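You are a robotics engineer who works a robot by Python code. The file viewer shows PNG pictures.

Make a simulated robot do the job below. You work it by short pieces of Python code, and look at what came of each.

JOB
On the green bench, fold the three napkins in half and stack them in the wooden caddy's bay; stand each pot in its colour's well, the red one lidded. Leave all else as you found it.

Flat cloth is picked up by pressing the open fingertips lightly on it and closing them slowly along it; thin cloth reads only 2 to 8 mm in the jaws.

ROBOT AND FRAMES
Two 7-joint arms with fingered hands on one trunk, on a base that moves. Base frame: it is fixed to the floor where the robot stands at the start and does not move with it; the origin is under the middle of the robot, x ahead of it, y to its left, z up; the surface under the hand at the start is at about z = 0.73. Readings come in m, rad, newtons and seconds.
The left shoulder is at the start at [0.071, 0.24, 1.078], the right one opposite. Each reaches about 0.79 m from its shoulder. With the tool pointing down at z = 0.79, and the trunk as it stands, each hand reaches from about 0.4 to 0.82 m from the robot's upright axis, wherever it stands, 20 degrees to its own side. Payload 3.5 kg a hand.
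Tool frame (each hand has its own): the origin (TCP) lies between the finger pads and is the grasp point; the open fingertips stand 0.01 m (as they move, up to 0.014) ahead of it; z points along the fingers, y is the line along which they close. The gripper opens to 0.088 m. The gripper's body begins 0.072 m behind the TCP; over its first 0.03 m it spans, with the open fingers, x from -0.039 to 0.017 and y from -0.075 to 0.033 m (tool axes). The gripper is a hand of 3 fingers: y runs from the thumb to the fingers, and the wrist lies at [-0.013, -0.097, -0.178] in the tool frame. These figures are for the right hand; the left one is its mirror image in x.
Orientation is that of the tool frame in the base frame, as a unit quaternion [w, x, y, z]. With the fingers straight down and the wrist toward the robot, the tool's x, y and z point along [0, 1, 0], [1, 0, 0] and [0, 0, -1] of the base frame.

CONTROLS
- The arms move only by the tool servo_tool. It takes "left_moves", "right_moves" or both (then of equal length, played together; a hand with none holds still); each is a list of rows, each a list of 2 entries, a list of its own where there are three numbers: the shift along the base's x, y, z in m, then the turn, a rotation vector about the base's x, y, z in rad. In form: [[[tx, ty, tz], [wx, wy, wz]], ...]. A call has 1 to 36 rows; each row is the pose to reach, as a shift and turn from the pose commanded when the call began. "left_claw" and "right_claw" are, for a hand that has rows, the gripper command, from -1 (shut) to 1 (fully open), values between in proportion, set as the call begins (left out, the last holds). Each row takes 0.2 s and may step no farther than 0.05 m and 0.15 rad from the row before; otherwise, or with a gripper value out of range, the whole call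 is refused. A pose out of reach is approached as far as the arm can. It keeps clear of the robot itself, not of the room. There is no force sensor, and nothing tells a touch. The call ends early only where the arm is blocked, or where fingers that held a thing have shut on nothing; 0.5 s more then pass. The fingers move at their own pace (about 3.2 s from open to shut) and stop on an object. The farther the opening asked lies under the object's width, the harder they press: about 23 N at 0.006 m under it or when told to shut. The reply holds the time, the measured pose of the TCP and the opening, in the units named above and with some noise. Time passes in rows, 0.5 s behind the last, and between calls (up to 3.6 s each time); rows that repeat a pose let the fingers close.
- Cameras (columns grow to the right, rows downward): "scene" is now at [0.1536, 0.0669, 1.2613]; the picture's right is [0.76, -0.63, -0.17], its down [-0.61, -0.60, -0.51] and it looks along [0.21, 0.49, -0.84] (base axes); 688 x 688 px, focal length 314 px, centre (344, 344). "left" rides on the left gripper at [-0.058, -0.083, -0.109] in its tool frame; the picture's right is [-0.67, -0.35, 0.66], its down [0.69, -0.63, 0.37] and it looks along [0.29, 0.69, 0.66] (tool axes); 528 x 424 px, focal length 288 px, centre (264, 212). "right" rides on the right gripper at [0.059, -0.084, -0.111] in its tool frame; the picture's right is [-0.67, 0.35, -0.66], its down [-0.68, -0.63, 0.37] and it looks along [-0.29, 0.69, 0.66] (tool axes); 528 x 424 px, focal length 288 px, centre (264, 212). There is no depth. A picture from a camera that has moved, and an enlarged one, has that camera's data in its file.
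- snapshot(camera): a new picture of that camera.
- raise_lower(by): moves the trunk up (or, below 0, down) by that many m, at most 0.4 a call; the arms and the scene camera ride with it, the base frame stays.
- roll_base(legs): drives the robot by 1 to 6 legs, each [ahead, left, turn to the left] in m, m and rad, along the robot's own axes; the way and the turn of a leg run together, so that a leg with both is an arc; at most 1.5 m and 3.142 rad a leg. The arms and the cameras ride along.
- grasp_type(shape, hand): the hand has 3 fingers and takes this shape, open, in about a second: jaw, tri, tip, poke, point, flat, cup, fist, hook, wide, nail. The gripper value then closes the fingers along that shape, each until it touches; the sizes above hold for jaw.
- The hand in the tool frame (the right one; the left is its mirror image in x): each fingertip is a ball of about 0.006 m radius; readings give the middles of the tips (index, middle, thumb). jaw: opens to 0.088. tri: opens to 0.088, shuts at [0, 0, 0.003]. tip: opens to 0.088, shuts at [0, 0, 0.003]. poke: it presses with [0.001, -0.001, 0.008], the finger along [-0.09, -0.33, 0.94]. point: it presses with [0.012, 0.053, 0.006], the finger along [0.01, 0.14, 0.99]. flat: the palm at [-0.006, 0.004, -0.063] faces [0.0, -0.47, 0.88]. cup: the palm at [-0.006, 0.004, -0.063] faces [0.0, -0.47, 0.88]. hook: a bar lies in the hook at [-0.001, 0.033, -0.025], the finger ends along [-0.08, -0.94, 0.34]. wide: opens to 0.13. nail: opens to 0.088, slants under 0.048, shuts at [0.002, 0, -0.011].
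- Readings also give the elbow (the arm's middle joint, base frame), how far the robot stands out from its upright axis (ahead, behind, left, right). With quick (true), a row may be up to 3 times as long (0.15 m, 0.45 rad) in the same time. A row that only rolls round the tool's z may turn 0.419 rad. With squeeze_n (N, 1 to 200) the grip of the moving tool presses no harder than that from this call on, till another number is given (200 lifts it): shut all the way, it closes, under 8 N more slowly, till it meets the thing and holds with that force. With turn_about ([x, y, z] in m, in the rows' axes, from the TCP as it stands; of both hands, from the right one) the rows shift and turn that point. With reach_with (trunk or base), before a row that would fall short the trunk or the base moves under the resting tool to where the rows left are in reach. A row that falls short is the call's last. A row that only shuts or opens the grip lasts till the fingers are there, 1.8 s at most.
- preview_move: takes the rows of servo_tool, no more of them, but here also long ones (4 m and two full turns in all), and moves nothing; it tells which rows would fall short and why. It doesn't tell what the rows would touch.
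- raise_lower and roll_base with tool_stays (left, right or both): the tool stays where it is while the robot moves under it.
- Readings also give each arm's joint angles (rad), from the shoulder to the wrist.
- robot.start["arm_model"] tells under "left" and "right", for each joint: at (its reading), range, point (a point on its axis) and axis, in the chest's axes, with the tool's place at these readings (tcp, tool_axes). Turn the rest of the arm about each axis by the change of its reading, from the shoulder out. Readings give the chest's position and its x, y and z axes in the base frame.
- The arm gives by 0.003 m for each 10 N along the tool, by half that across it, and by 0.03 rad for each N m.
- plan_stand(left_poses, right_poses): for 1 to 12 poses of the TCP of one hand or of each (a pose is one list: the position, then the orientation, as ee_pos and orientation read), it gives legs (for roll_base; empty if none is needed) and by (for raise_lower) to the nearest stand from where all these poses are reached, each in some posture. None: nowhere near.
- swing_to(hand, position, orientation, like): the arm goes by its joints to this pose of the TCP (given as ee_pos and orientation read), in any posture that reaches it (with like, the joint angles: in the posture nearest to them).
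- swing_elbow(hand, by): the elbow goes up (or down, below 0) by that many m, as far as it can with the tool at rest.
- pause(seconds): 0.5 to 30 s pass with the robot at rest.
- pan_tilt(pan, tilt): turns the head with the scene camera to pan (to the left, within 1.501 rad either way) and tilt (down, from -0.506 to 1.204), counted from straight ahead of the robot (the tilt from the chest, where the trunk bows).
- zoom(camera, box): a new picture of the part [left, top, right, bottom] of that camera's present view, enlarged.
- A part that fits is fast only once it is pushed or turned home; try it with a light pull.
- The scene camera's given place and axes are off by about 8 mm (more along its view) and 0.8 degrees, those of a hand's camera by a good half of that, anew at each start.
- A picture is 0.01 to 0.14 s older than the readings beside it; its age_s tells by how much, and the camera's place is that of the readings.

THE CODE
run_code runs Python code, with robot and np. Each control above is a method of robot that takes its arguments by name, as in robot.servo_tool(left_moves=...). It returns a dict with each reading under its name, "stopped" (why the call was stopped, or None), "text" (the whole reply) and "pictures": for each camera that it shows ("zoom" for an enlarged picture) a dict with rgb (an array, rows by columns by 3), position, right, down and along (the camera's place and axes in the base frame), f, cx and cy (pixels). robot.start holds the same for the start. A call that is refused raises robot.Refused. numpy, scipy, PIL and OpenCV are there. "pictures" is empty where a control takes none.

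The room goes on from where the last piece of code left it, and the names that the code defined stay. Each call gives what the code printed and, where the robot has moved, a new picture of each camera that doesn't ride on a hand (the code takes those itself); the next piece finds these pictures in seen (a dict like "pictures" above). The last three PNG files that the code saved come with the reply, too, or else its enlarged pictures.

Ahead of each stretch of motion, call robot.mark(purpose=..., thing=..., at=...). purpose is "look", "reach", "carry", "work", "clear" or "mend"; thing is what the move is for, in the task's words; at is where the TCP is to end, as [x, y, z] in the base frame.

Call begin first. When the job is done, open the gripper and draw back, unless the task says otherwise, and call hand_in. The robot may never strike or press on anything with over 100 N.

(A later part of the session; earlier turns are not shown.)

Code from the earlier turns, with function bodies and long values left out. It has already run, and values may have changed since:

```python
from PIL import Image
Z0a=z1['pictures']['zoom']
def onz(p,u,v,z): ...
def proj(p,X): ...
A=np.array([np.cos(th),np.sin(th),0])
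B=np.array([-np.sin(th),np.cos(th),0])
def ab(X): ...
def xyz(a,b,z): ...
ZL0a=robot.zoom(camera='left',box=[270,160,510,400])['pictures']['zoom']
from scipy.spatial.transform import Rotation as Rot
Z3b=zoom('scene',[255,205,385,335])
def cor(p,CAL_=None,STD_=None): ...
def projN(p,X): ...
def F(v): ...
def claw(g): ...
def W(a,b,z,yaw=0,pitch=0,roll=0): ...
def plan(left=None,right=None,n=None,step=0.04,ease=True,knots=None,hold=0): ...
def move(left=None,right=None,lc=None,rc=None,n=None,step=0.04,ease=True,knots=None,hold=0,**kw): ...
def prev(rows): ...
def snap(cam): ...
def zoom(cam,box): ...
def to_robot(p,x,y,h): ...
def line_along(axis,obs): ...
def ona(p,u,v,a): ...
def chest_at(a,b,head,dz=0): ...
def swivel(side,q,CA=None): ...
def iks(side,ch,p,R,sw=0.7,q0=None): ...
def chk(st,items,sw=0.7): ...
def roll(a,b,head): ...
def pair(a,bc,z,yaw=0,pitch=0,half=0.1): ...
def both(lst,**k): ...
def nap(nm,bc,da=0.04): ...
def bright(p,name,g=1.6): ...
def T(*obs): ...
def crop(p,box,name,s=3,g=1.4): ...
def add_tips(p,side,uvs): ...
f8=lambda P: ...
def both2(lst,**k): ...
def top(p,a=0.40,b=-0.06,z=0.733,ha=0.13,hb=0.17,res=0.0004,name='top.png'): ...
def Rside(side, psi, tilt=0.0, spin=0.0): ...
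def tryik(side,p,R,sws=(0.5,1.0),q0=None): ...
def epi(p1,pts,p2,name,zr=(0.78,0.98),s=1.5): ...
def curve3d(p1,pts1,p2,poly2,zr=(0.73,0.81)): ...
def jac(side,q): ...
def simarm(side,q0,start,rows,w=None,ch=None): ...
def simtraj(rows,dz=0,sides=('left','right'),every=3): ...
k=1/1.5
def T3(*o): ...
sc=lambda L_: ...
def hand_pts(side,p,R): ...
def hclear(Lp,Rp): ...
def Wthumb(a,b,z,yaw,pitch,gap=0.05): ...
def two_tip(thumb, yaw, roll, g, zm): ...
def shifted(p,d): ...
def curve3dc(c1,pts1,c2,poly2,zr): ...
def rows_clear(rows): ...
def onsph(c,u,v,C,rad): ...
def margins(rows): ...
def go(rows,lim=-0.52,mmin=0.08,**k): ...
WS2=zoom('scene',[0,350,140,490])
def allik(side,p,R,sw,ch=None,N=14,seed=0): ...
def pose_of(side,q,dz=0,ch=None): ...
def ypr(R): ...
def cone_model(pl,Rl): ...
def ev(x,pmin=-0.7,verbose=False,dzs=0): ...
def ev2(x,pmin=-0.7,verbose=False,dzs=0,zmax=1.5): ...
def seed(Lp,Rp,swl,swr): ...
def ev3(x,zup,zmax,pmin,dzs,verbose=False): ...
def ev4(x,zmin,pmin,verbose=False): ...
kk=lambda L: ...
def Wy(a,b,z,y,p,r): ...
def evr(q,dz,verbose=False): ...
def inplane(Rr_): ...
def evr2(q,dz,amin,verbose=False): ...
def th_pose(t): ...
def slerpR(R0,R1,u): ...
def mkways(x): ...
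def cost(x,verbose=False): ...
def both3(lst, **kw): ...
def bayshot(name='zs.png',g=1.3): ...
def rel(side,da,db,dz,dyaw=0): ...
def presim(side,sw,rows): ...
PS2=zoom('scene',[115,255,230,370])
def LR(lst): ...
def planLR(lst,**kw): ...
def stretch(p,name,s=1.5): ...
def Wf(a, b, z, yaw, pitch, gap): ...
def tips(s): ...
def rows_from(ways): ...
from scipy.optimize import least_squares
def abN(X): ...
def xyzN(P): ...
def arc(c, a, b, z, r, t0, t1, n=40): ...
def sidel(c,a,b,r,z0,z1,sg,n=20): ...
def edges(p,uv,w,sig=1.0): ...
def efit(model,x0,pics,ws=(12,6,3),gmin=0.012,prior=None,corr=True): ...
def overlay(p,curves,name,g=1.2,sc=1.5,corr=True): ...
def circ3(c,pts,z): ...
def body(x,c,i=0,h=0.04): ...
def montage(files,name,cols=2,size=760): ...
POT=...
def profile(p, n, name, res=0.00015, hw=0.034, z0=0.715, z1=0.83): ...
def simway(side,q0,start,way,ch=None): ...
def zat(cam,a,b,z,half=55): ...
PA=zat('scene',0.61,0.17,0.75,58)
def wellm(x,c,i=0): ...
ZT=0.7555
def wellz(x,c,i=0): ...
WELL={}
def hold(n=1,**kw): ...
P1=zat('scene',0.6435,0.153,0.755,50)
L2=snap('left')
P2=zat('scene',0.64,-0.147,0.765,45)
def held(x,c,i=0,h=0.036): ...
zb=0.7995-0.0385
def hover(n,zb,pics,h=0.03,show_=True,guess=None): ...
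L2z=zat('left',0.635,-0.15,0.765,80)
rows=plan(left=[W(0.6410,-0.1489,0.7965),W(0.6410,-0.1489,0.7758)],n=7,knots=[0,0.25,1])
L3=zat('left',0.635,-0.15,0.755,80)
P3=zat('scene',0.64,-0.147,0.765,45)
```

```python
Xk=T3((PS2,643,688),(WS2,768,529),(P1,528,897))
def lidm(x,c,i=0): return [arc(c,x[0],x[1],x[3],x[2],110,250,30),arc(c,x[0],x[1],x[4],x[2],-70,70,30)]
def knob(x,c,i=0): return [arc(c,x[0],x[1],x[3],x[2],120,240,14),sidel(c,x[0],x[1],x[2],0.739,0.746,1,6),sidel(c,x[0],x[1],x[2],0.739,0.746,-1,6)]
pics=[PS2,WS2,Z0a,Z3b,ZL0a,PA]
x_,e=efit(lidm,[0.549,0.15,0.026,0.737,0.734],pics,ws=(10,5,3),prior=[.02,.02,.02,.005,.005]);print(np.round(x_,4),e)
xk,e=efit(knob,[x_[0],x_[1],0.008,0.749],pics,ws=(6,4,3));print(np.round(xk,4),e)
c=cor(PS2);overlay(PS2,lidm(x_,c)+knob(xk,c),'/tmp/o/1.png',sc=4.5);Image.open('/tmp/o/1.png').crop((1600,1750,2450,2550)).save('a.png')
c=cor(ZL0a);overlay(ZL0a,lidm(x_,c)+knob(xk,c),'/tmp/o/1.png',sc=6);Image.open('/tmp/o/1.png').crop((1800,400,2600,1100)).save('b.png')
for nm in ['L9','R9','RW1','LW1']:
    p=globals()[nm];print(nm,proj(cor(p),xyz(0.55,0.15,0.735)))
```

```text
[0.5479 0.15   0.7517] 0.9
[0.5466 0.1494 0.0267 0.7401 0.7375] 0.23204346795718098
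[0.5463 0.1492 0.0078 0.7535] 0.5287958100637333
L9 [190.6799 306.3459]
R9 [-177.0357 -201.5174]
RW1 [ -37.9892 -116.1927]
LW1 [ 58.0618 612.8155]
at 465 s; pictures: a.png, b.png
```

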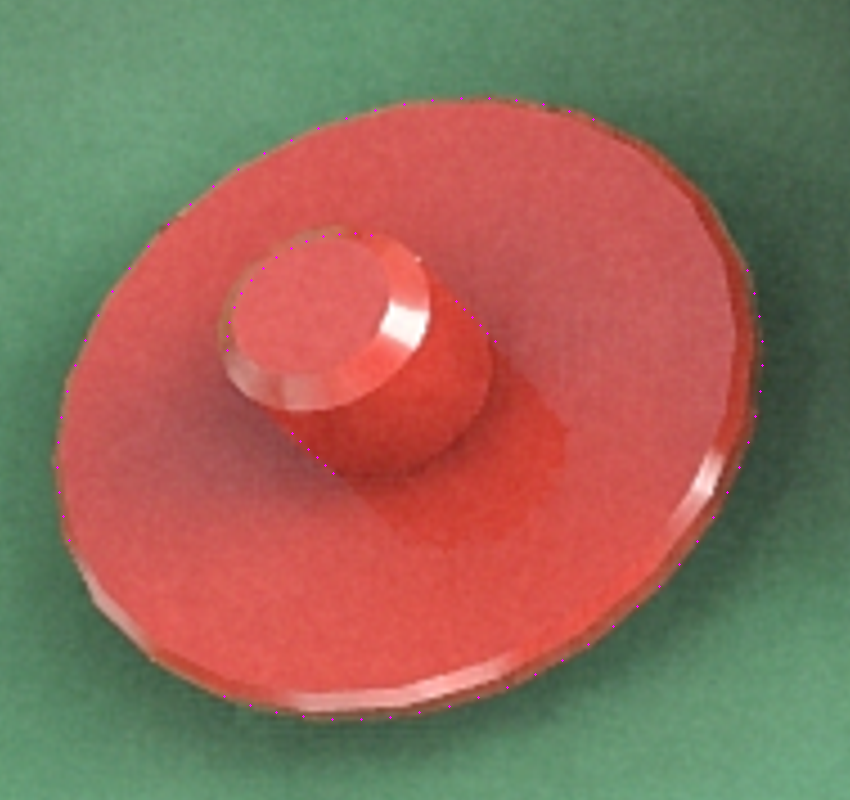

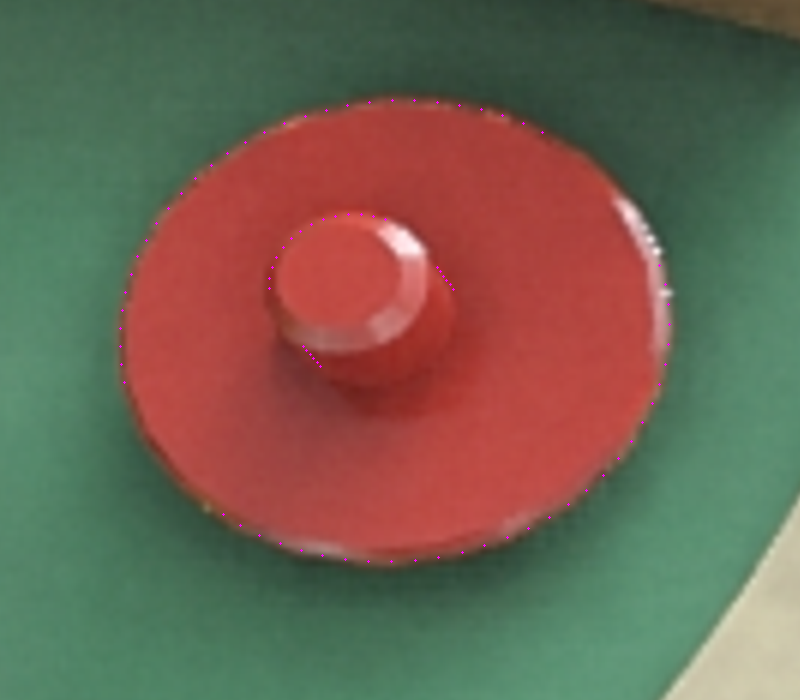

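```python
def letgo(gap,up=0.04,wait=3,n=3):
    rows={'left':[[[0,0,0],[0,0,0]]]*wait+[[[0,0,up*(i/n)**1.3],[0,0,0]] for i in range(1,n+1)]}
    return go(rows,lc=claw(gap),quiet=True)
robot.mark(purpose='clear',thing='red pot',at=F(xyz(0.641,-0.149,0.816)))
r=letgo(0.068,0.04,4)
robot.mark(purpose='reach',thing='red lid',at=F(xyz(0.5466,0.147,0.753)))
rows=plan(left=[W(0.61,-0.05,0.83),W(0.555,0.12,0.81),W(0.5466,0.147,0.775)],step=0.04)
r=go(rows,lc=claw(0.036))
L4=zat('left',0.5466,0.149,0.745,70);P4=zat('scene',0.5466,0.149,0.75,40);P5=zat('scene',0.64,-0.147,0.765,40)
x_,e=efit(lidm,[0.5466,0.1494,0.0267,0.7401,0.7375],[L4,PA,PS2],ws=(8,5,3),prior=[.02,.02,.02,.005,.005]);print(np.round(x_,4),e)
overlay(L4,lidm(x_,cor(L4))+knob([x_[0],x_[1],0.008,0.753],cor(L4)),'c.png');bright(P4,'a.png',1.2);bright(P5,'b.png',1.2)
```

```text
{'left': ('margin 0.75', 'elbow b min 0.122', [1.1, 0.39, -0.98, 1.26, 0.88, -1.65, 1.82])}
left joints allow a turn about the tool's z of : [1.92, -0.873]
{'left': ('margin 0.39', 'elbow b min 0.147', [0.44, 1.23, -0.86, 2.07, 0.72, -1.33, 1.84])}
left rows 12 err mm [-0.2  0.6  0.2] tips [[-0.0056, 0.0237, 0.0032], [0.0085, 0.0238, 0.0027], [-0.0004, -0.025, 0.0031]]
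left ab [0.5464 0.1476 0.7752] yaw,pitch,roll [-0.003 -0.001 -0.003] gap 0.0365 elbow [0.332 0.407 1.049] q [0.445, 1.223, -0.857, 2.073, 0.712, -1.34, 1.841]
t 470.9 base [ 0.0417 -0.0323] -0.308 chest [ 0.0475 -0.0352  1.1609] [0.9898, 0.0648, -0.1272] out [0.54, 0.26, 0.58, 0.44]
left joints allow a turn about the tool's z of : [0.873, -1.047]
[0.5472 0.1499 0.0267 0.739  0.7361] 0.30156943161946403
at 471 s; pictures: scene, c.png, a.png, b.png
```

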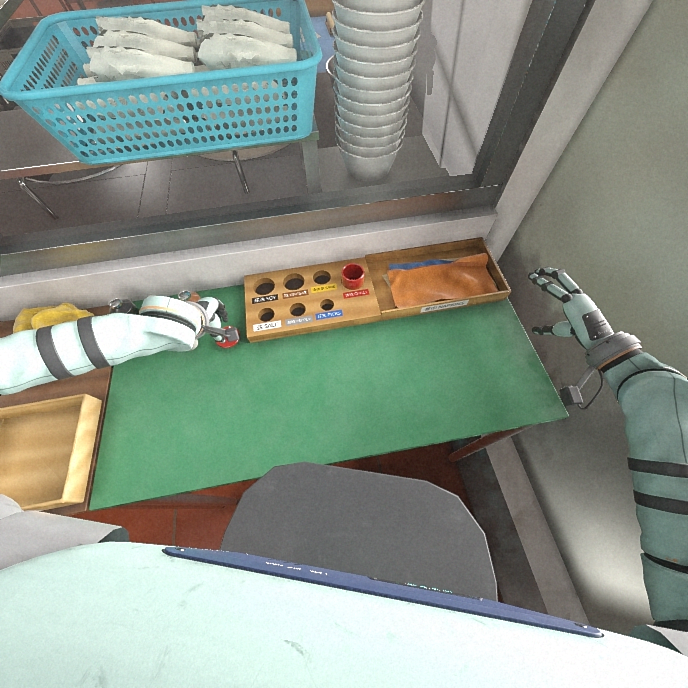

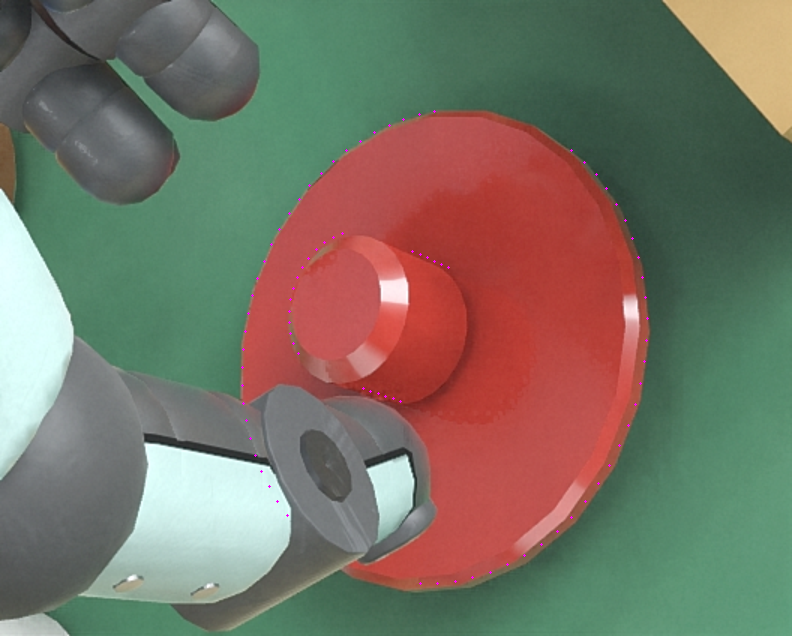

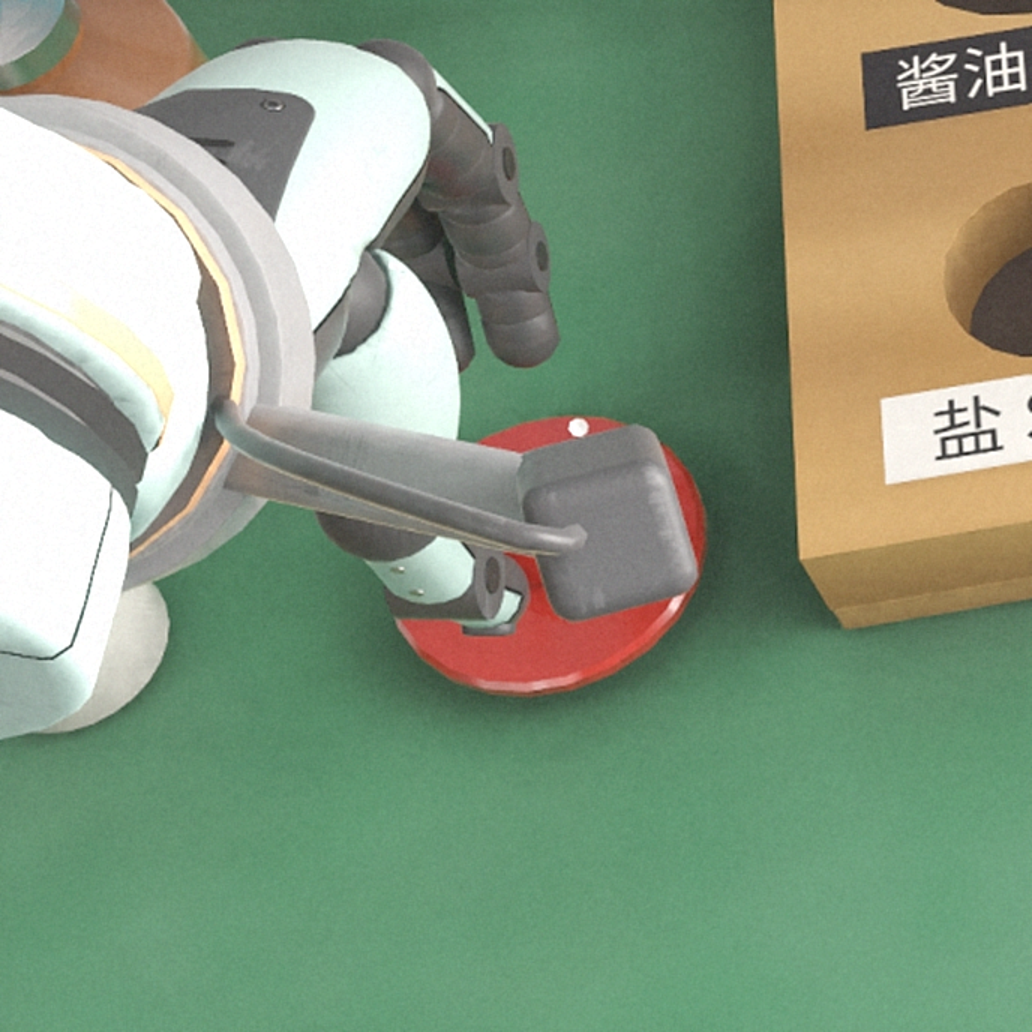

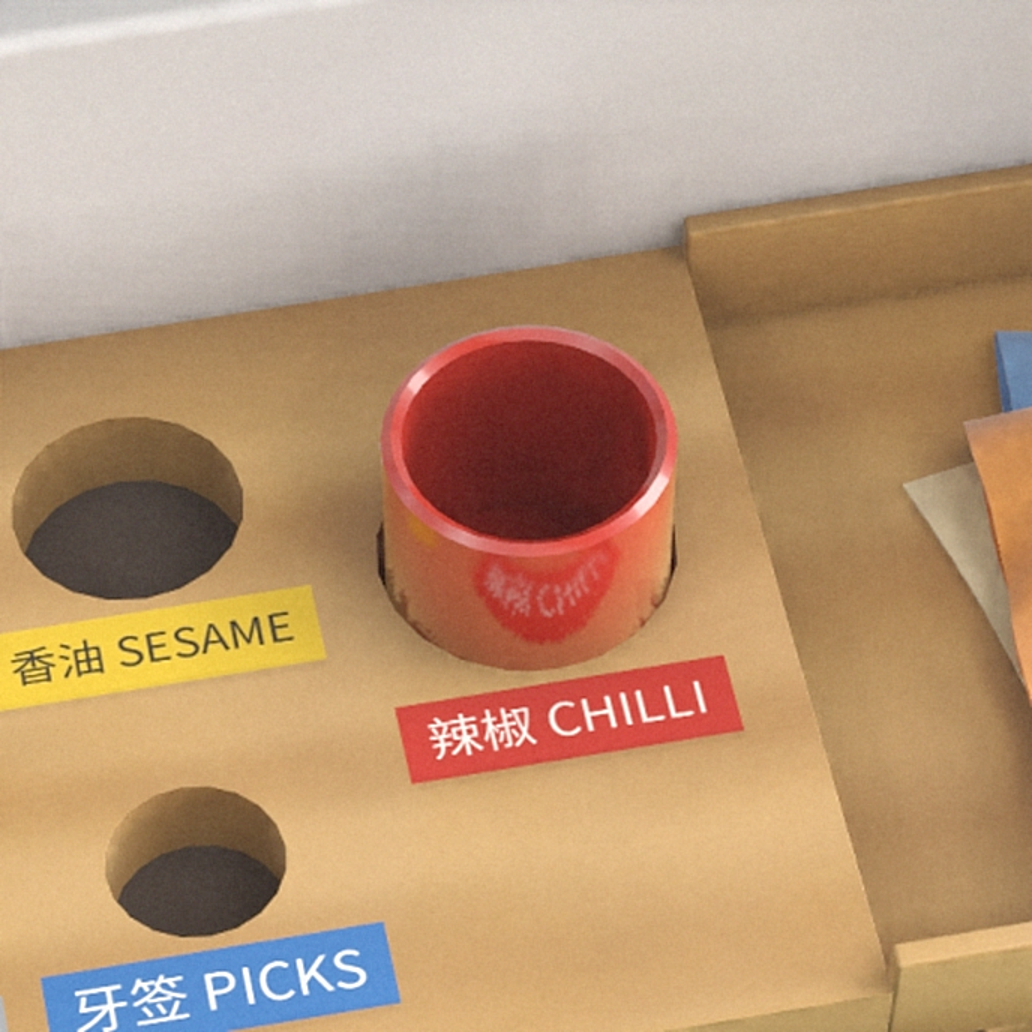

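```python
def rimm(x,c,i=0): return [arc(c,x[0],x[1],x[2],0.0222,0,360,70)]
def potm(x,c,i=0): return [sidel(c,x[0],x[1],0.026,0.762,0.782,1,10),sidel(c,x[0],x[1],0.026,0.762,0.782,-1,10)]+rimm(x,c)
xr,e=efit(potm,[0.6404,-0.1474,0.7846],[P5],ws=(5,3,2),prior=[.02,.02,1e-5]);print('rim',np.round(xr,4),e)
xr0,e=efit(rimm,[0.6436,0.1534,0.7765],[PA],ws=(5,3,2),prior=[1e-5,1e-5,.01]);print('rim z on bench',np.round(xr0,4),e)
rows=plan(left=[W(0.5472,0.1472,0.7517)],n=3)
r=go(rows,quiet=True)
r=hold(1,lc=-1,squeeze_n=10)
L5=zat('left',0.5466,0.149,0.745,70);P6=zat('scene',0.5466,0.149,0.75,40)
for p in(L5,P6):
    x_,e=efit(lidm,[0.5472,0.1499,0.0267,0.739,0.7361],[p],ws=(8,5,3),prior=[.02,.02,1e-5,1e-5,1e-5]);print(np.round(x_,4),e)
overlay(L5,lidm(x_,cor(L5)),'c.png');overlay(P6,lidm(x_,cor(P6)),'a.png')
```

```text
rim [ 0.6411 -0.1477  0.7846] 0.5161041264713075
rim z on bench [0.6436 0.1534 0.7768] 0.5188423133620568
{'left': ('margin 0.46', 'elbow b min 0.400', [0.43, 1.18, -0.88, 2.01, 0.65, -1.29, 1.83])}
left joints allow a turn about the tool's z of : [0.873, -2.094]
left rows 1 err mm [-0.   0.4 -0.1] tips [[-0.0041, 0.0044, 0.0045], [0.0087, 0.0033, 0.0031], [0.0003, -0.0178, 0.0023]]
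left ab [0.5472 0.1476 0.7516] yaw,pitch,roll [-0.003 -0.001 -0.003] gap 0.0075 elbow [0.331 0.401 1.037] q [0.44, 1.183, -0.897, 2.009, 0.642, -1.288, 1.84]
t 474.4 base [ 0.0417 -0.0323] -0.308 chest [ 0.0474 -0.0352  1.161 ] [0.9898, 0.0648, -0.1271] out [0.54, 0.26, 0.57, 0.44]
left joints allow a turn about the tool's z of : [0.873, -2.094]
[0.5472 0.1498 0.0267 0.739  0.7361] 0.6944784140130873
[0.5474 0.1494 0.0267 0.739  0.7361] 0.3623435559029916
at 474 s; pictures: scene, c.png, a.png
```

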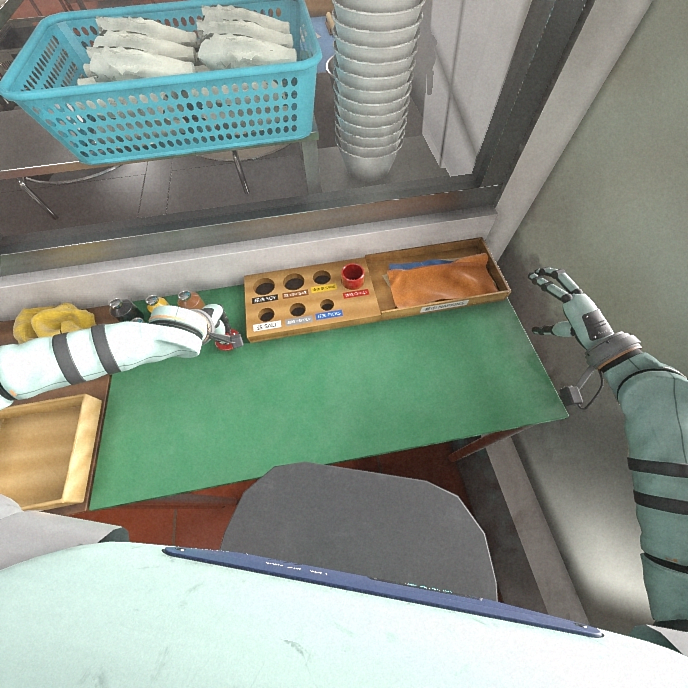

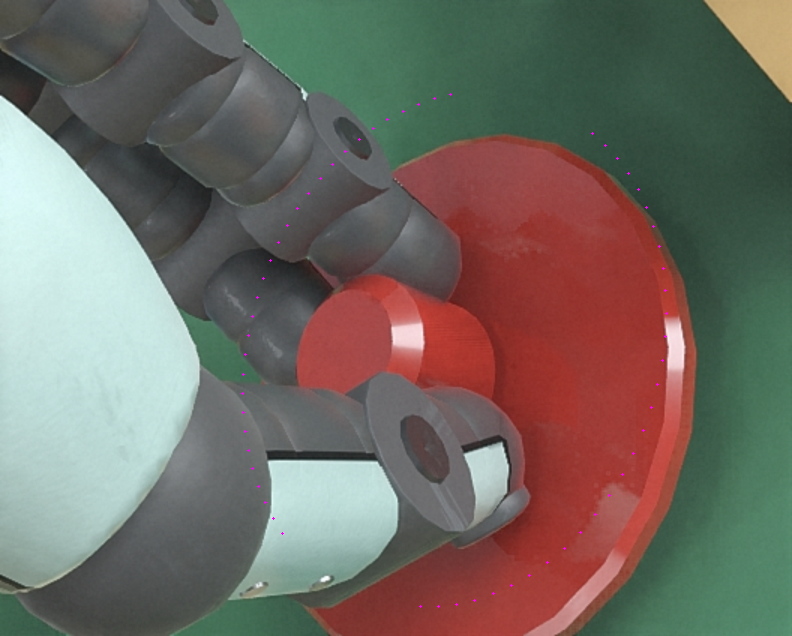

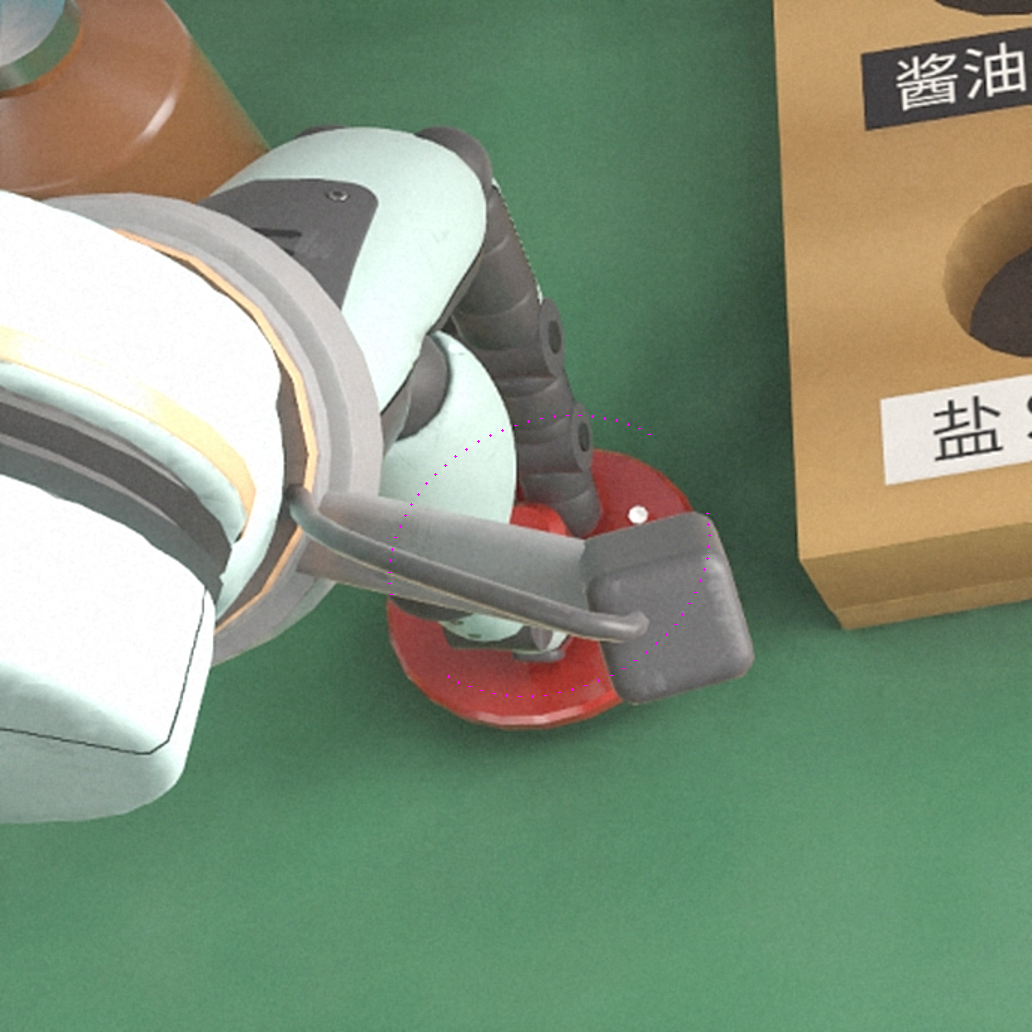

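```python
def tilt(X,x0,ta,tb):
    # turn points X about x0 (bench coords) so that the up axis leans by ta toward +a and tb toward +b
    Rm=Rot.from_rotvec(ta*B-tb*A).as_matrix();o=xyz(*x0);return (X-o)@Rm.T+o
def lid5(x,c,i=0):
    a,b,z,ta,tb=x  # z: top of the disc
    L_=[arc(c,a,b,z-0.0035,0.0268,-60,60,30),arc(c,a,b,z-0.001,0.0268,80,125,12),arc(c,a,b,z+0.013,0.006,0,360,30),arc(c,a,b,z,0.0078,-10,80,10)]
    return [tilt(X,(a,b,z),ta,tb) for X in L_]
x4,e=efit(lid5,[0.5472,0.1499,0.7395,0,0],[L4],ws=(8,5,3),prior=[.02,.02,1e-5,.3,.3]);print('before',np.round(x4,4),e)
overlay(L4,lid5(x4,cor(L4)),'a.png')
x5,e=efit(lid5,[0.5412,0.1499,0.7395,0,0],[L5],ws=(12,8,5,3),prior=[.02,.02,1e-5,.3,.3]);print('held',np.round(x5,4),e)
overlay(L5,lid5(x5,cor(L5)),'c.png')
```

```text
before [ 0.5469  0.15    0.7395 -0.0092  0.0308] 0.24456560501828564
held [ 0.5425  0.1505  0.7395 -0.0343 -0.1387] 0.7849723557728514
at 474 s; pictures: a.png, c.png
```

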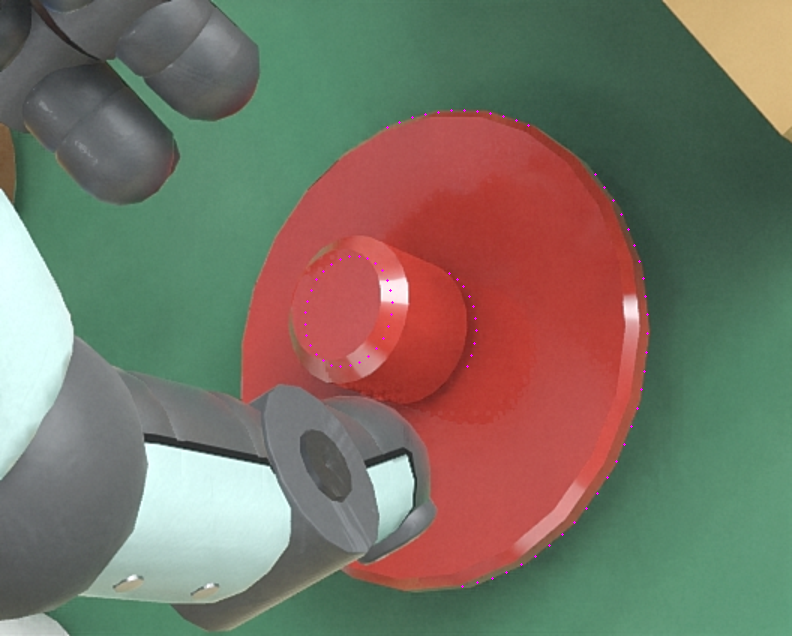

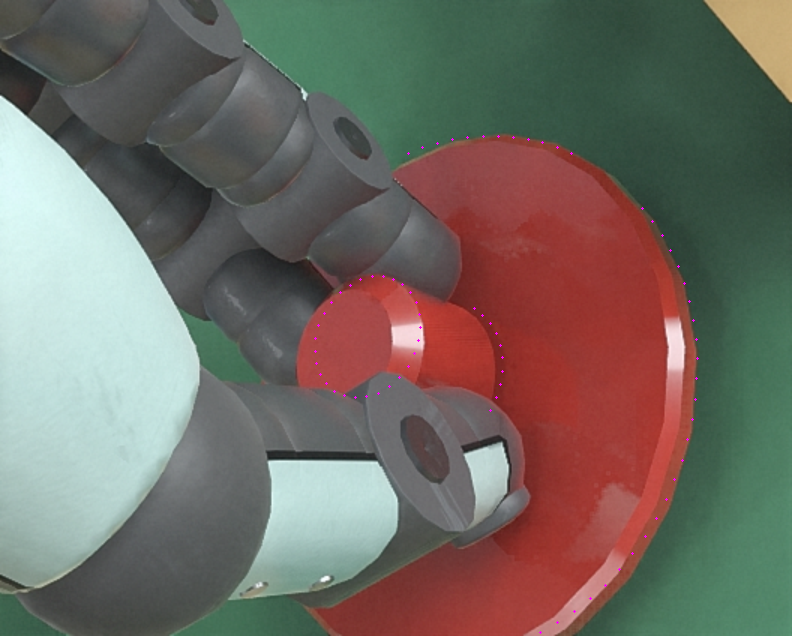

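```python
c4=cor(L4);a0,b0_=0.5472,0.1499
def one(pts):
    # circle about the lid's axis through picked points: its z and r
    def f(x): return [np.hypot(*(ab(onz(c4,u*k,v*k,x[0]))[:2]-[a0,b0_]))-x[1] for u,v in pts]
    def f(x):
        out=[]
        for u,v in pts:
            P=abN(onz(c4,u*k,v*k,x[0]));out.append(np.hypot(P[0]-a0,P[1]-b0_)-x[1])
        return out
    s=least_squares(f,[0.745,0.01],x_scale=0.001);return np.round(s.x,4),np.round(s.fun*1000,2)
print('knob top',one([(381,305),(365,263),(335,252),(296,315),(318,358),(350,355)]))
print('knob chamfer',one([(408,300),(392,252),(360,236),(385,357),(345,382)]))
print('knob base',one([(467,325),(455,278),(450,372),(415,399)]))
print('disc top',one([(624,320),(595,200),(540,137),(460,118),(600,448),(510,555),(420,578),(248,330),(300,205)]))
print('disc low',one([(649,335),(620,210),(630,440),(560,540),(470,585)]))
```

```text
knob top (array([0.7544, 0.0058]), array([-0.09, -0.83, -0.28,  0.09,  0.64,  0.47]))
knob chamfer (array([0.7523, 0.0078]), array([-0.12, -0.29, -0.12,  0.02,  0.51]))
knob base (array([0.7419, 0.0082]), array([-0.01, -0.08,  0.01,  0.09]))
disc top (array([0.7389, 0.0261]), array([-0.6 , -0.46,  0.  , -0.44,  0.24,  0.77,  0.31,  0.18, -0.01]))
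disc low (array([0.7355, 0.0269]), array([-0.32, -0.4 ,  0.16,  0.33,  0.22]))
at 474 s; pictures: none, as the robot has not moved
```

```python
def lid5(x,c,i=0):
    a,b,z,ta,tb=x  # z: underside of the disc
    L_=[arc(c,a,b,z,0.027,-55,55,30),arc(c,a,b,z+0.0034,0.0261,-55,55,30),arc(c,a,b,z+0.002,0.027,88,115,8),arc(c,a,b,z+0.0189,0.0058,-30,60,12),arc(c,a,b,z+0.0168,0.008,-30,60,12),arc(c,a,b,z+0.0064,0.008,0,70,10),arc(c,a,b,z+0.0189,0.0058,150,210,8)]
    return [tilt(X,(a,b,z),ta,tb) for X in L_]
x4,e=efit(lid5,[0.5472,0.1499,0.7355,0,0],[L4],ws=(5,3,2),prior=[.02,.02,1e-5,.3,.3]);print('before',np.round(x4,4),e)
overlay(L4,lid5(x4,cor(L4)),'a.png')
x5,e=efit(lid5,[0.5415,0.1499,0.7355,0,0],[L5],ws=(6,4,3,2),prior=[.02,.02,1e-5,.3,.3]);print('held',np.round(x5,4),e)
overlay(L5,lid5(x5,cor(L5)),'c.png')
def lidsc(x,c,i=0): return [arc(c,x[0],x[1],0.7355,0.027,-75,0,30),arc(c,x[0],x[1],0.7385,0.0266,110,140,10)]
xs,e=efit(lidsc,[0.5415,0.1499],[P6],ws=(8,5,3));print('scene',np.round(xs,4),e);overlay(P6,lidsc(xs,cor(P6)),'b.png')
```

```text
before [ 0.5476  0.1504  0.7355 -0.0217 -0.002 ] 0.2780550016447967
held [ 0.5415  0.1504  0.7355 -0.0176  0.0009] 0.25512184349316785
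scene [0.5417 0.1497] 0.2565224506955871
at 474 s; pictures: a.png, c.png, b.png
```

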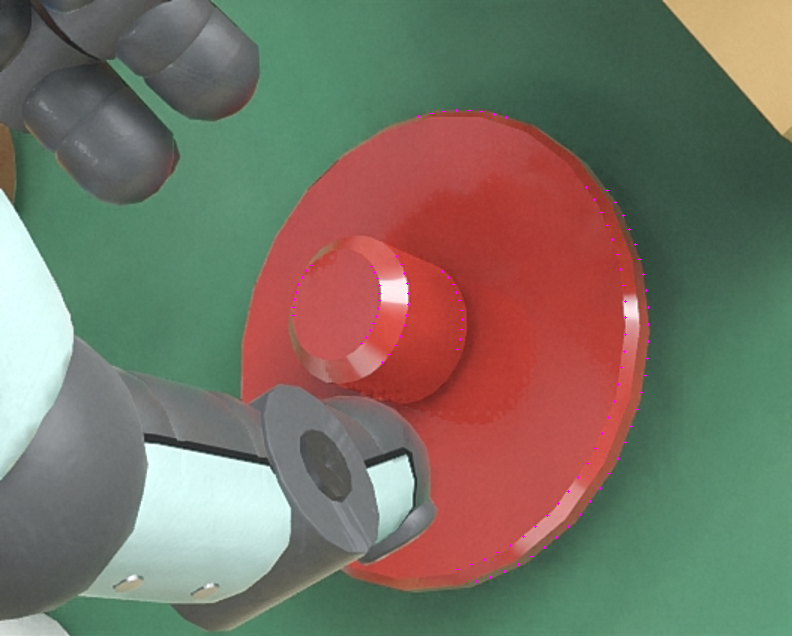

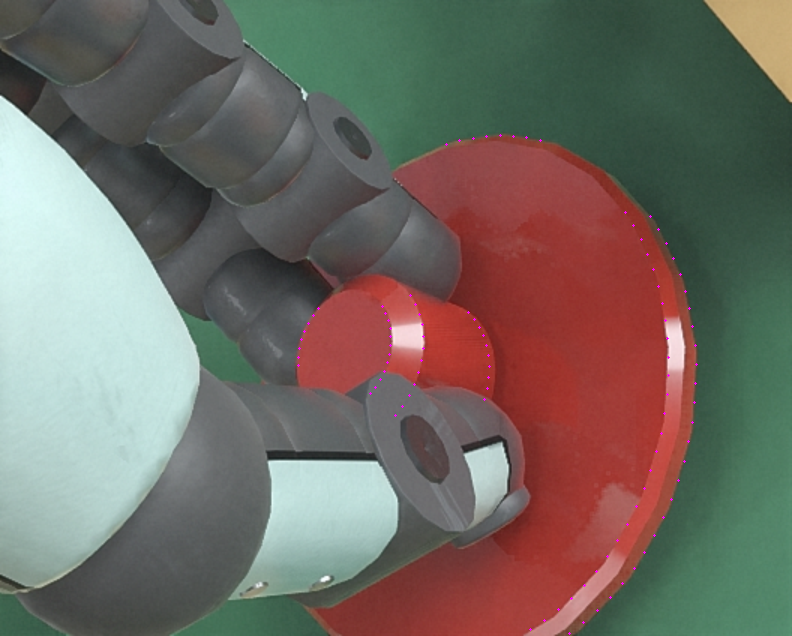

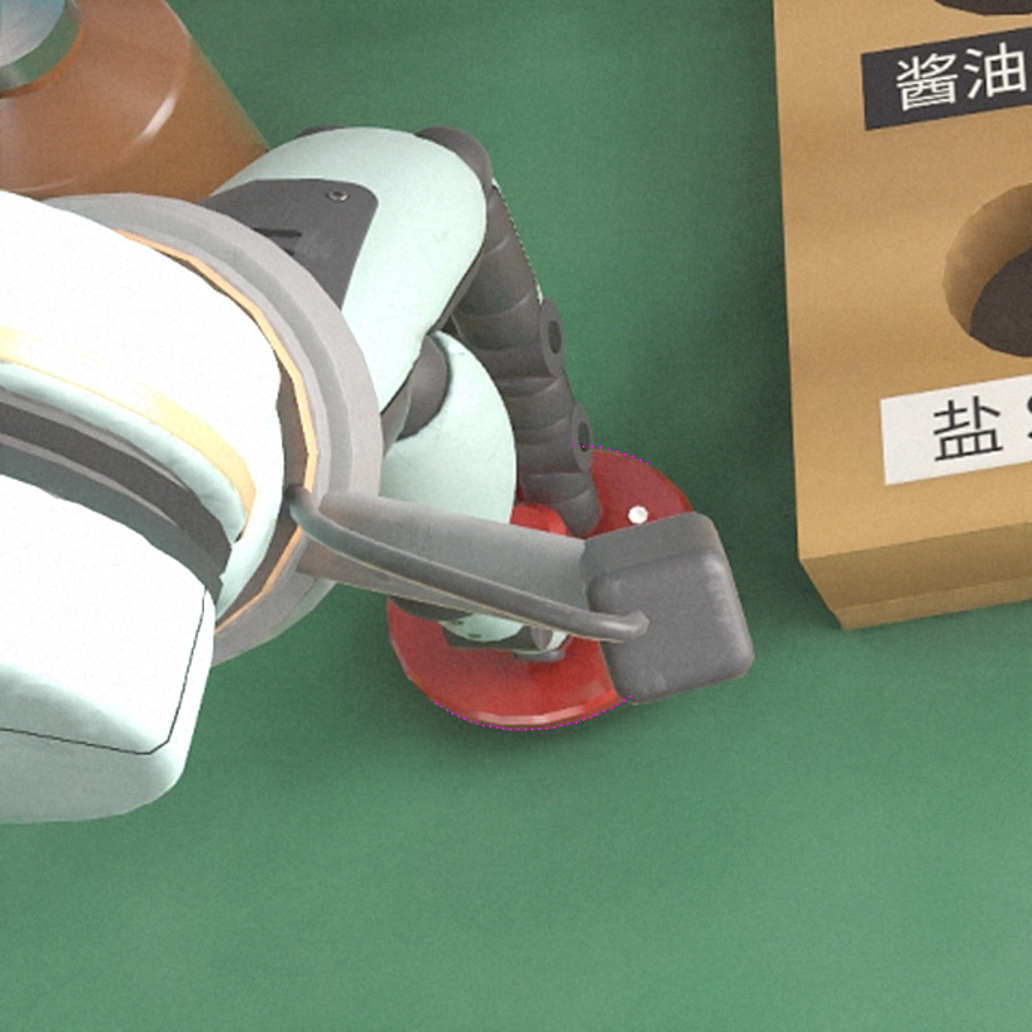

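```python
robot.mark(purpose='carry',thing='red lid',at=F(xyz(0.6458,-0.1505,0.801)))
rows=plan(left=[W(0.5475,0.146,0.778),W(0.558,0.11,0.812),W(0.60,-0.02,0.832),W(0.641,-0.135,0.826),W(0.6458,-0.1505,0.8115)],step=0.036)
r=go(rows)
L6=zat('left',0.638,-0.15,0.785,80);P7=zat('scene',0.64,-0.147,0.78,40)
tp=ab(np.array(r['left_ee_pos']));zl=tp[2]-0.0161
x6,e=efit(lid5,[tp[0]-0.0057,tp[1]+0.0028,zl,-0.018,0],[L6],ws=(6,4,3,2),prior=[.02,.02,1e-5,.3,.3]);print('lid',np.round(x6,4),e)
def redm(x,c,i=0): return [arc(c,x[0],x[1],0.7835,0.026,-50,50,30),sidel(c,x[0],x[1],0.026,0.762,0.778,1,10),sidel(c,x[0],x[1],0.026,0.762,0.778,-1,10)]
overlay(L6,lid5(x6,cor(L6))+redm([0.6402,-0.1475],cor(L6)),'c.png');overlay(P7,[arc(cor(P7),x6[0]+0.0009,x6[1],zl,0.027,-90,90,30)]+redm([0.6411,-0.1477],cor(P7)),'a.png')
```

```text
{'left': ('margin 0.40', 'elbow b min 0.125', [1.12, 0.38, -1.01, 1.21, 0.88, -1.6, 1.81])}
left rows 14 err mm [ 0.  -0.2  0.2] tips [[-0.0042, 0.0027, 0.0028], [0.0087, 0.0033, 0.0031], [0.0003, -0.0178, 0.0023]]
left ab [ 0.6458 -0.1507  0.8117] yaw,pitch,roll [ 0. -0.  0.] gap 0.0066 elbow [0.432 0.126 1.017] q [1.112, 0.379, -0.998, 1.218, 0.867, -1.611, 1.812]
t 478.3 base [ 0.0417 -0.0323] -0.308 chest [ 0.0481 -0.0368  1.1611] [0.9897, 0.0649, -0.128] out [0.65, 0.26, 0.34, 0.44]
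left joints allow a turn about the tool's z of : [1.745, -0.873]
lid [ 0.64   -0.1474  0.7956  0.0116 -0.0371] 0.27298536630198
at 478 s; pictures: scene, c.png, a.png
```

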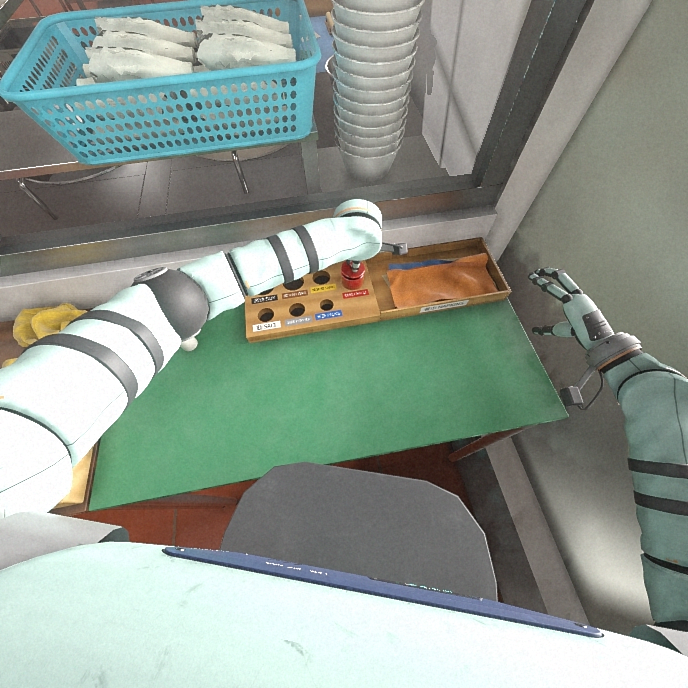

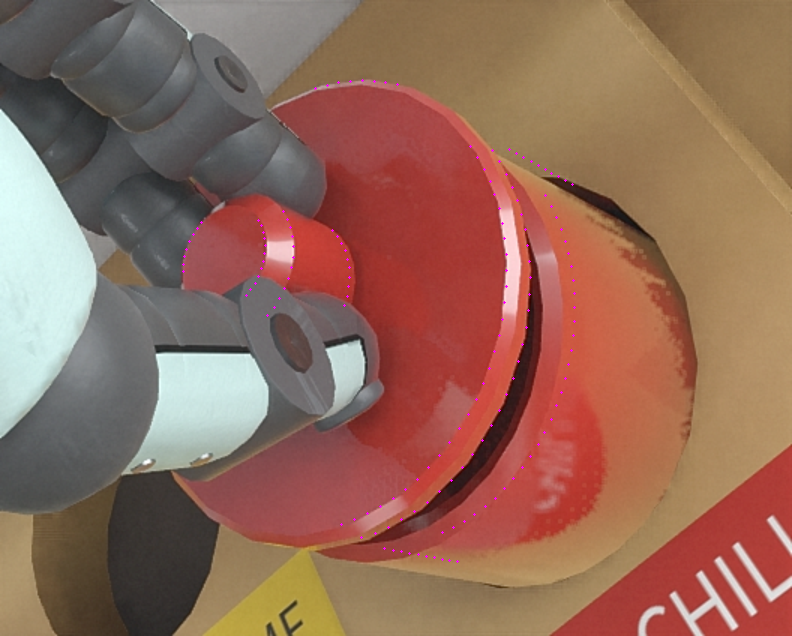

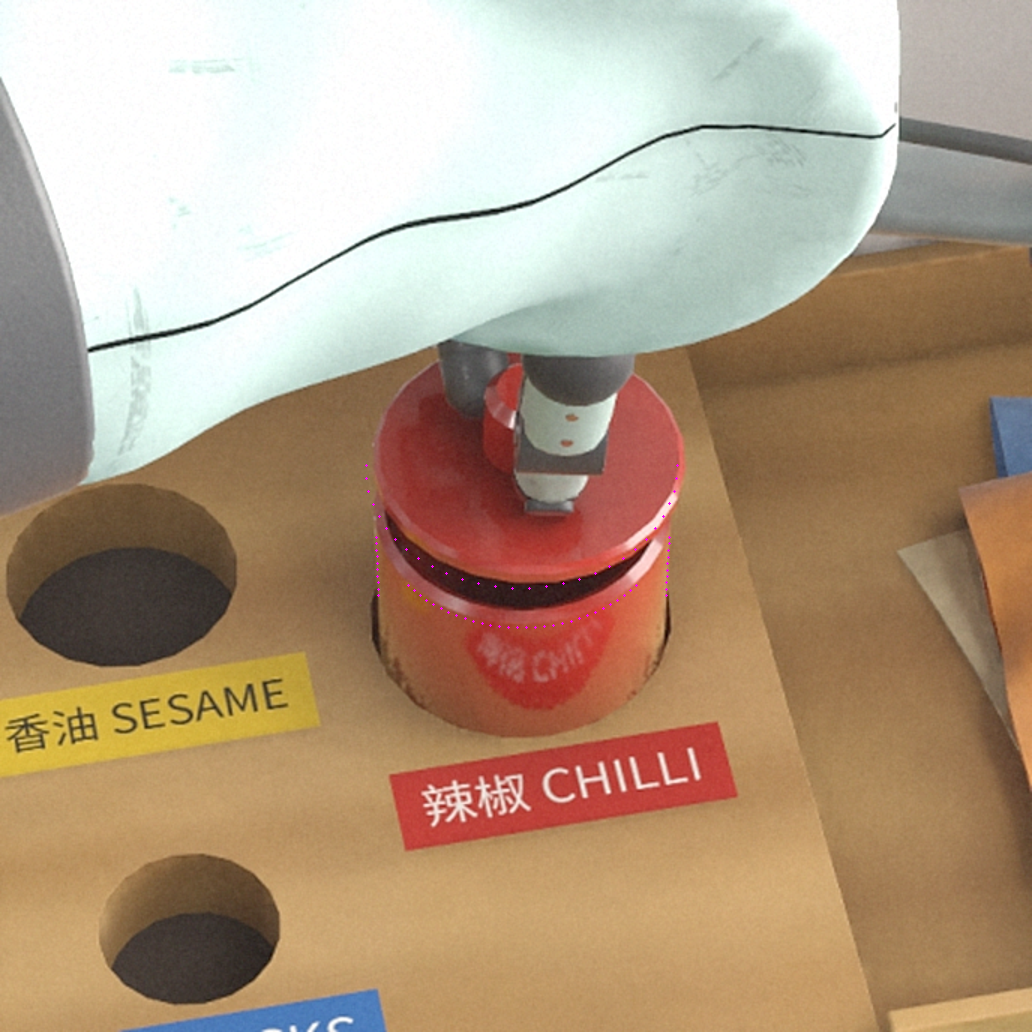

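```python
def redm(x,c,i=0): return [arc(c,x[0],x[1],0.7848,0.0222,-35,35,20),sidel(c,x[0],x[1],0.026,0.765,0.778,1,12),sidel(c,x[0],x[1],0.026,0.765,0.778,-1,12)]
xh,e=efit(redm,[0.6395,-0.1465],[L6],ws=(5,3,2));print('pot hand',np.round(xh,4),e)
xs,e=efit(redm,[0.6411,-0.1477],[P7],ws=(5,3,2));print('pot scene',np.round(xs,4),e)
def lidsc(x,c,i=0): return [arc(c,x[0],x[1],zl,0.027,-50,50,30),arc(c,x[0],x[1],zl+0.002,0.027,80,125,12),arc(c,x[0],x[1],zl+0.002,0.027,-125,-80,12)]
xl,e=efit(lidsc,[0.6415,-0.1488],[P7],ws=(5,3,2));print('lid scene',np.round(xl,4),e)
def solve2(pics,ds,at):
    M=[];v=[]
    for p,d in zip(pics,ds):
        o=abN(np.array(cor(p)['position']));u=np.array(at[:2])-o[:2];hd=np.linalg.norm(u);u/=hd;t=np.array([-u[1],u[0]]);s=hd/(o[2]-at[2])
        M+=[[*t,0],[*u,-s]];v+=[t@d,u@d]
    M.append([0,0,0.6]);v.append(0)
    return np.linalg.lstsq(np.array(M),np.array(v),rcond=None)[0]
print(np.round((xh-x6[:2])*1000,2),np.round((xs-xl)*1000,2),np.round(solve2([L6,P7],[xh-x6[:2],xs-xl],[0.64,-0.147,0.79])*1000,2))
overlay(L6,redm(xh,cor(L6)),'c.png');overlay(P7,redm(xs,cor(P7))+lidsc(xl,cor(P7)),'a.png')
```

```text
pot hand [ 0.6383 -0.1468] 0.31931948732865345
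pot scene [ 0.64   -0.1474] 0.16617908590538416
lid scene [ 0.6415 -0.1495] 0.29151952575414575
[-1.7   0.57] [-1.56  2.11] [-1.02  1.48  0.81]
at 478 s; pictures: c.png, a.png
```

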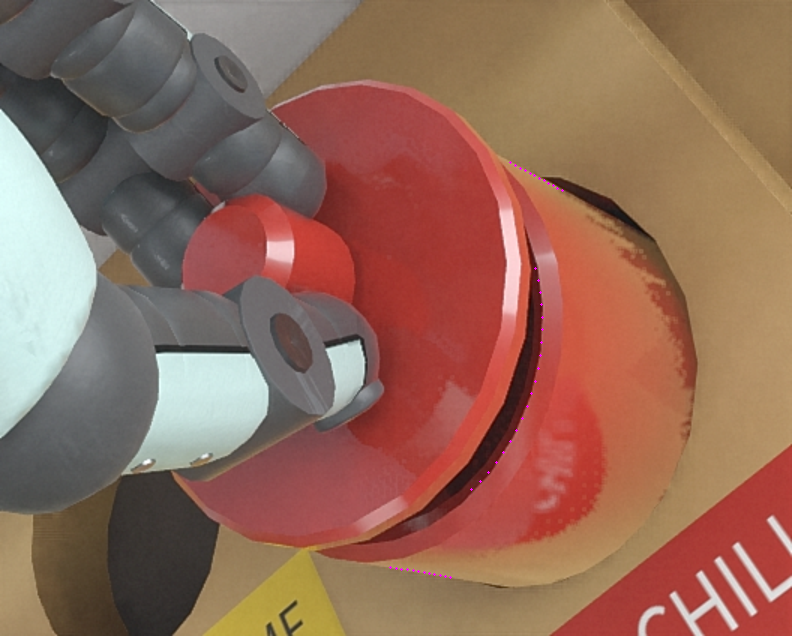

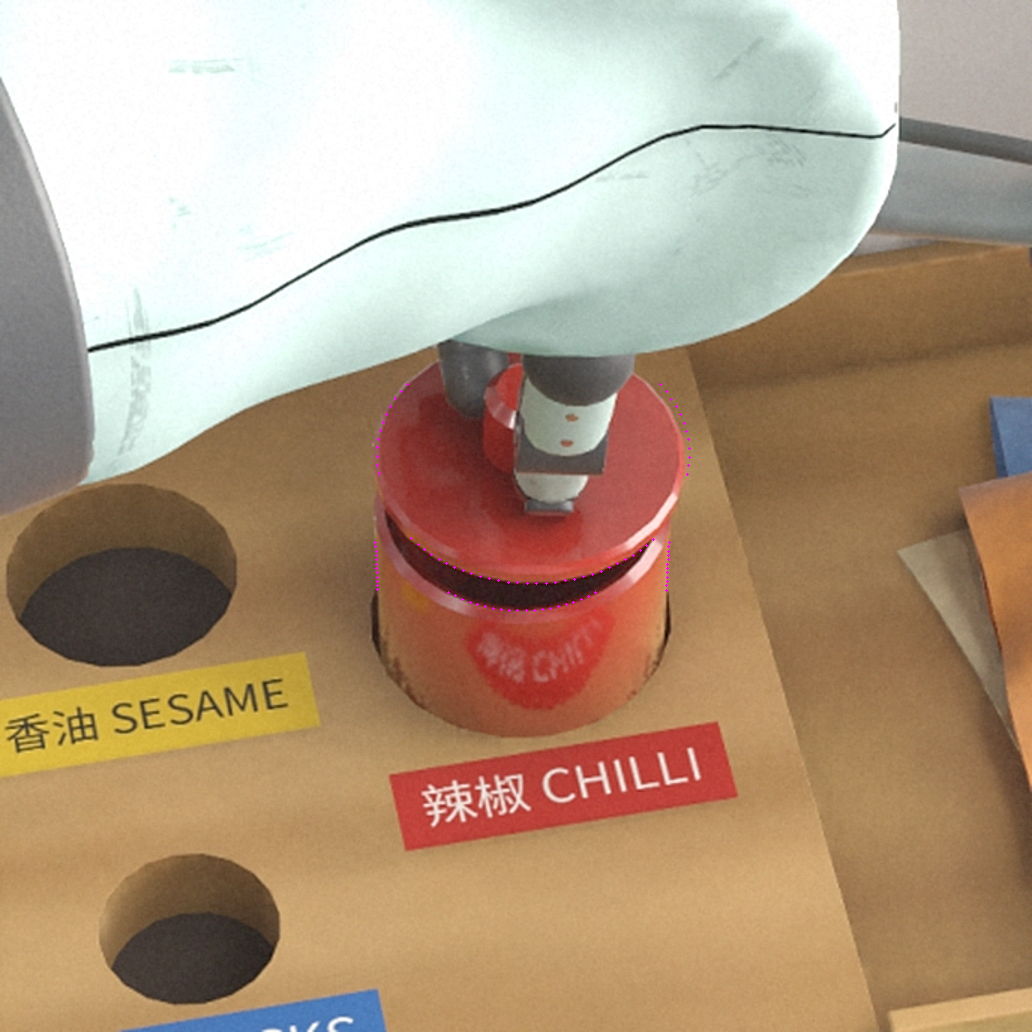

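```python
rows=plan(left=[W(0.6447,-0.1493,0.8085),W(0.6447,-0.1493,0.8003)],n=5,knots=[0,0.4,1])
r=go(rows)
L7=zat('left',0.638,-0.15,0.78,80);P8=zat('scene',0.64,-0.147,0.78,40);bright(L7,'c.png',1.2);bright(P8,'a.png',1.2)
tp=ab(np.array(r['left_ee_pos']));zl=tp[2]-0.0161
x7,e=efit(lid5,[tp[0]-0.0057,tp[1]+0.0028,zl,-0.018,0],[L7],ws=(6,4,3,2),prior=[.02,.02,1e-5,.3,.3]);print('lid',np.round(x7,4),e)
```

```text
{'left': ('margin 0.77', 'elbow b min 0.124', [1.1, 0.37, -1.01, 1.2, 0.85, -1.58, 1.81])}
left rows 5 err mm [0.1 0.5 1.9] tips [[-0.0042, 0.0027, 0.0028], [0.0087, 0.0033, 0.0031], [0.0003, -0.0178, 0.0023]]
left ab [ 0.6448 -0.1488  0.8022] yaw,pitch,roll [ 0.     0.001 -0.002] gap 0.0066 elbow [0.431 0.127 1.013] q [1.1, 0.374, -1.007, 1.203, 0.845, -1.583, 1.808]
t 479.6 base [ 0.0417 -0.0323] -0.308 chest [ 0.0473 -0.0366  1.1612] [0.9898, 0.0649, -0.1271] out [0.65, 0.26, 0.34, 0.44]
left joints allow a turn about the tool's z of : [1.745, -0.873]
lid [ 0.6394 -0.1448  0.7861 -0.019  -0.033 ] 0.3541785690793095
at 480 s; pictures: scene, c.png, a.png
```

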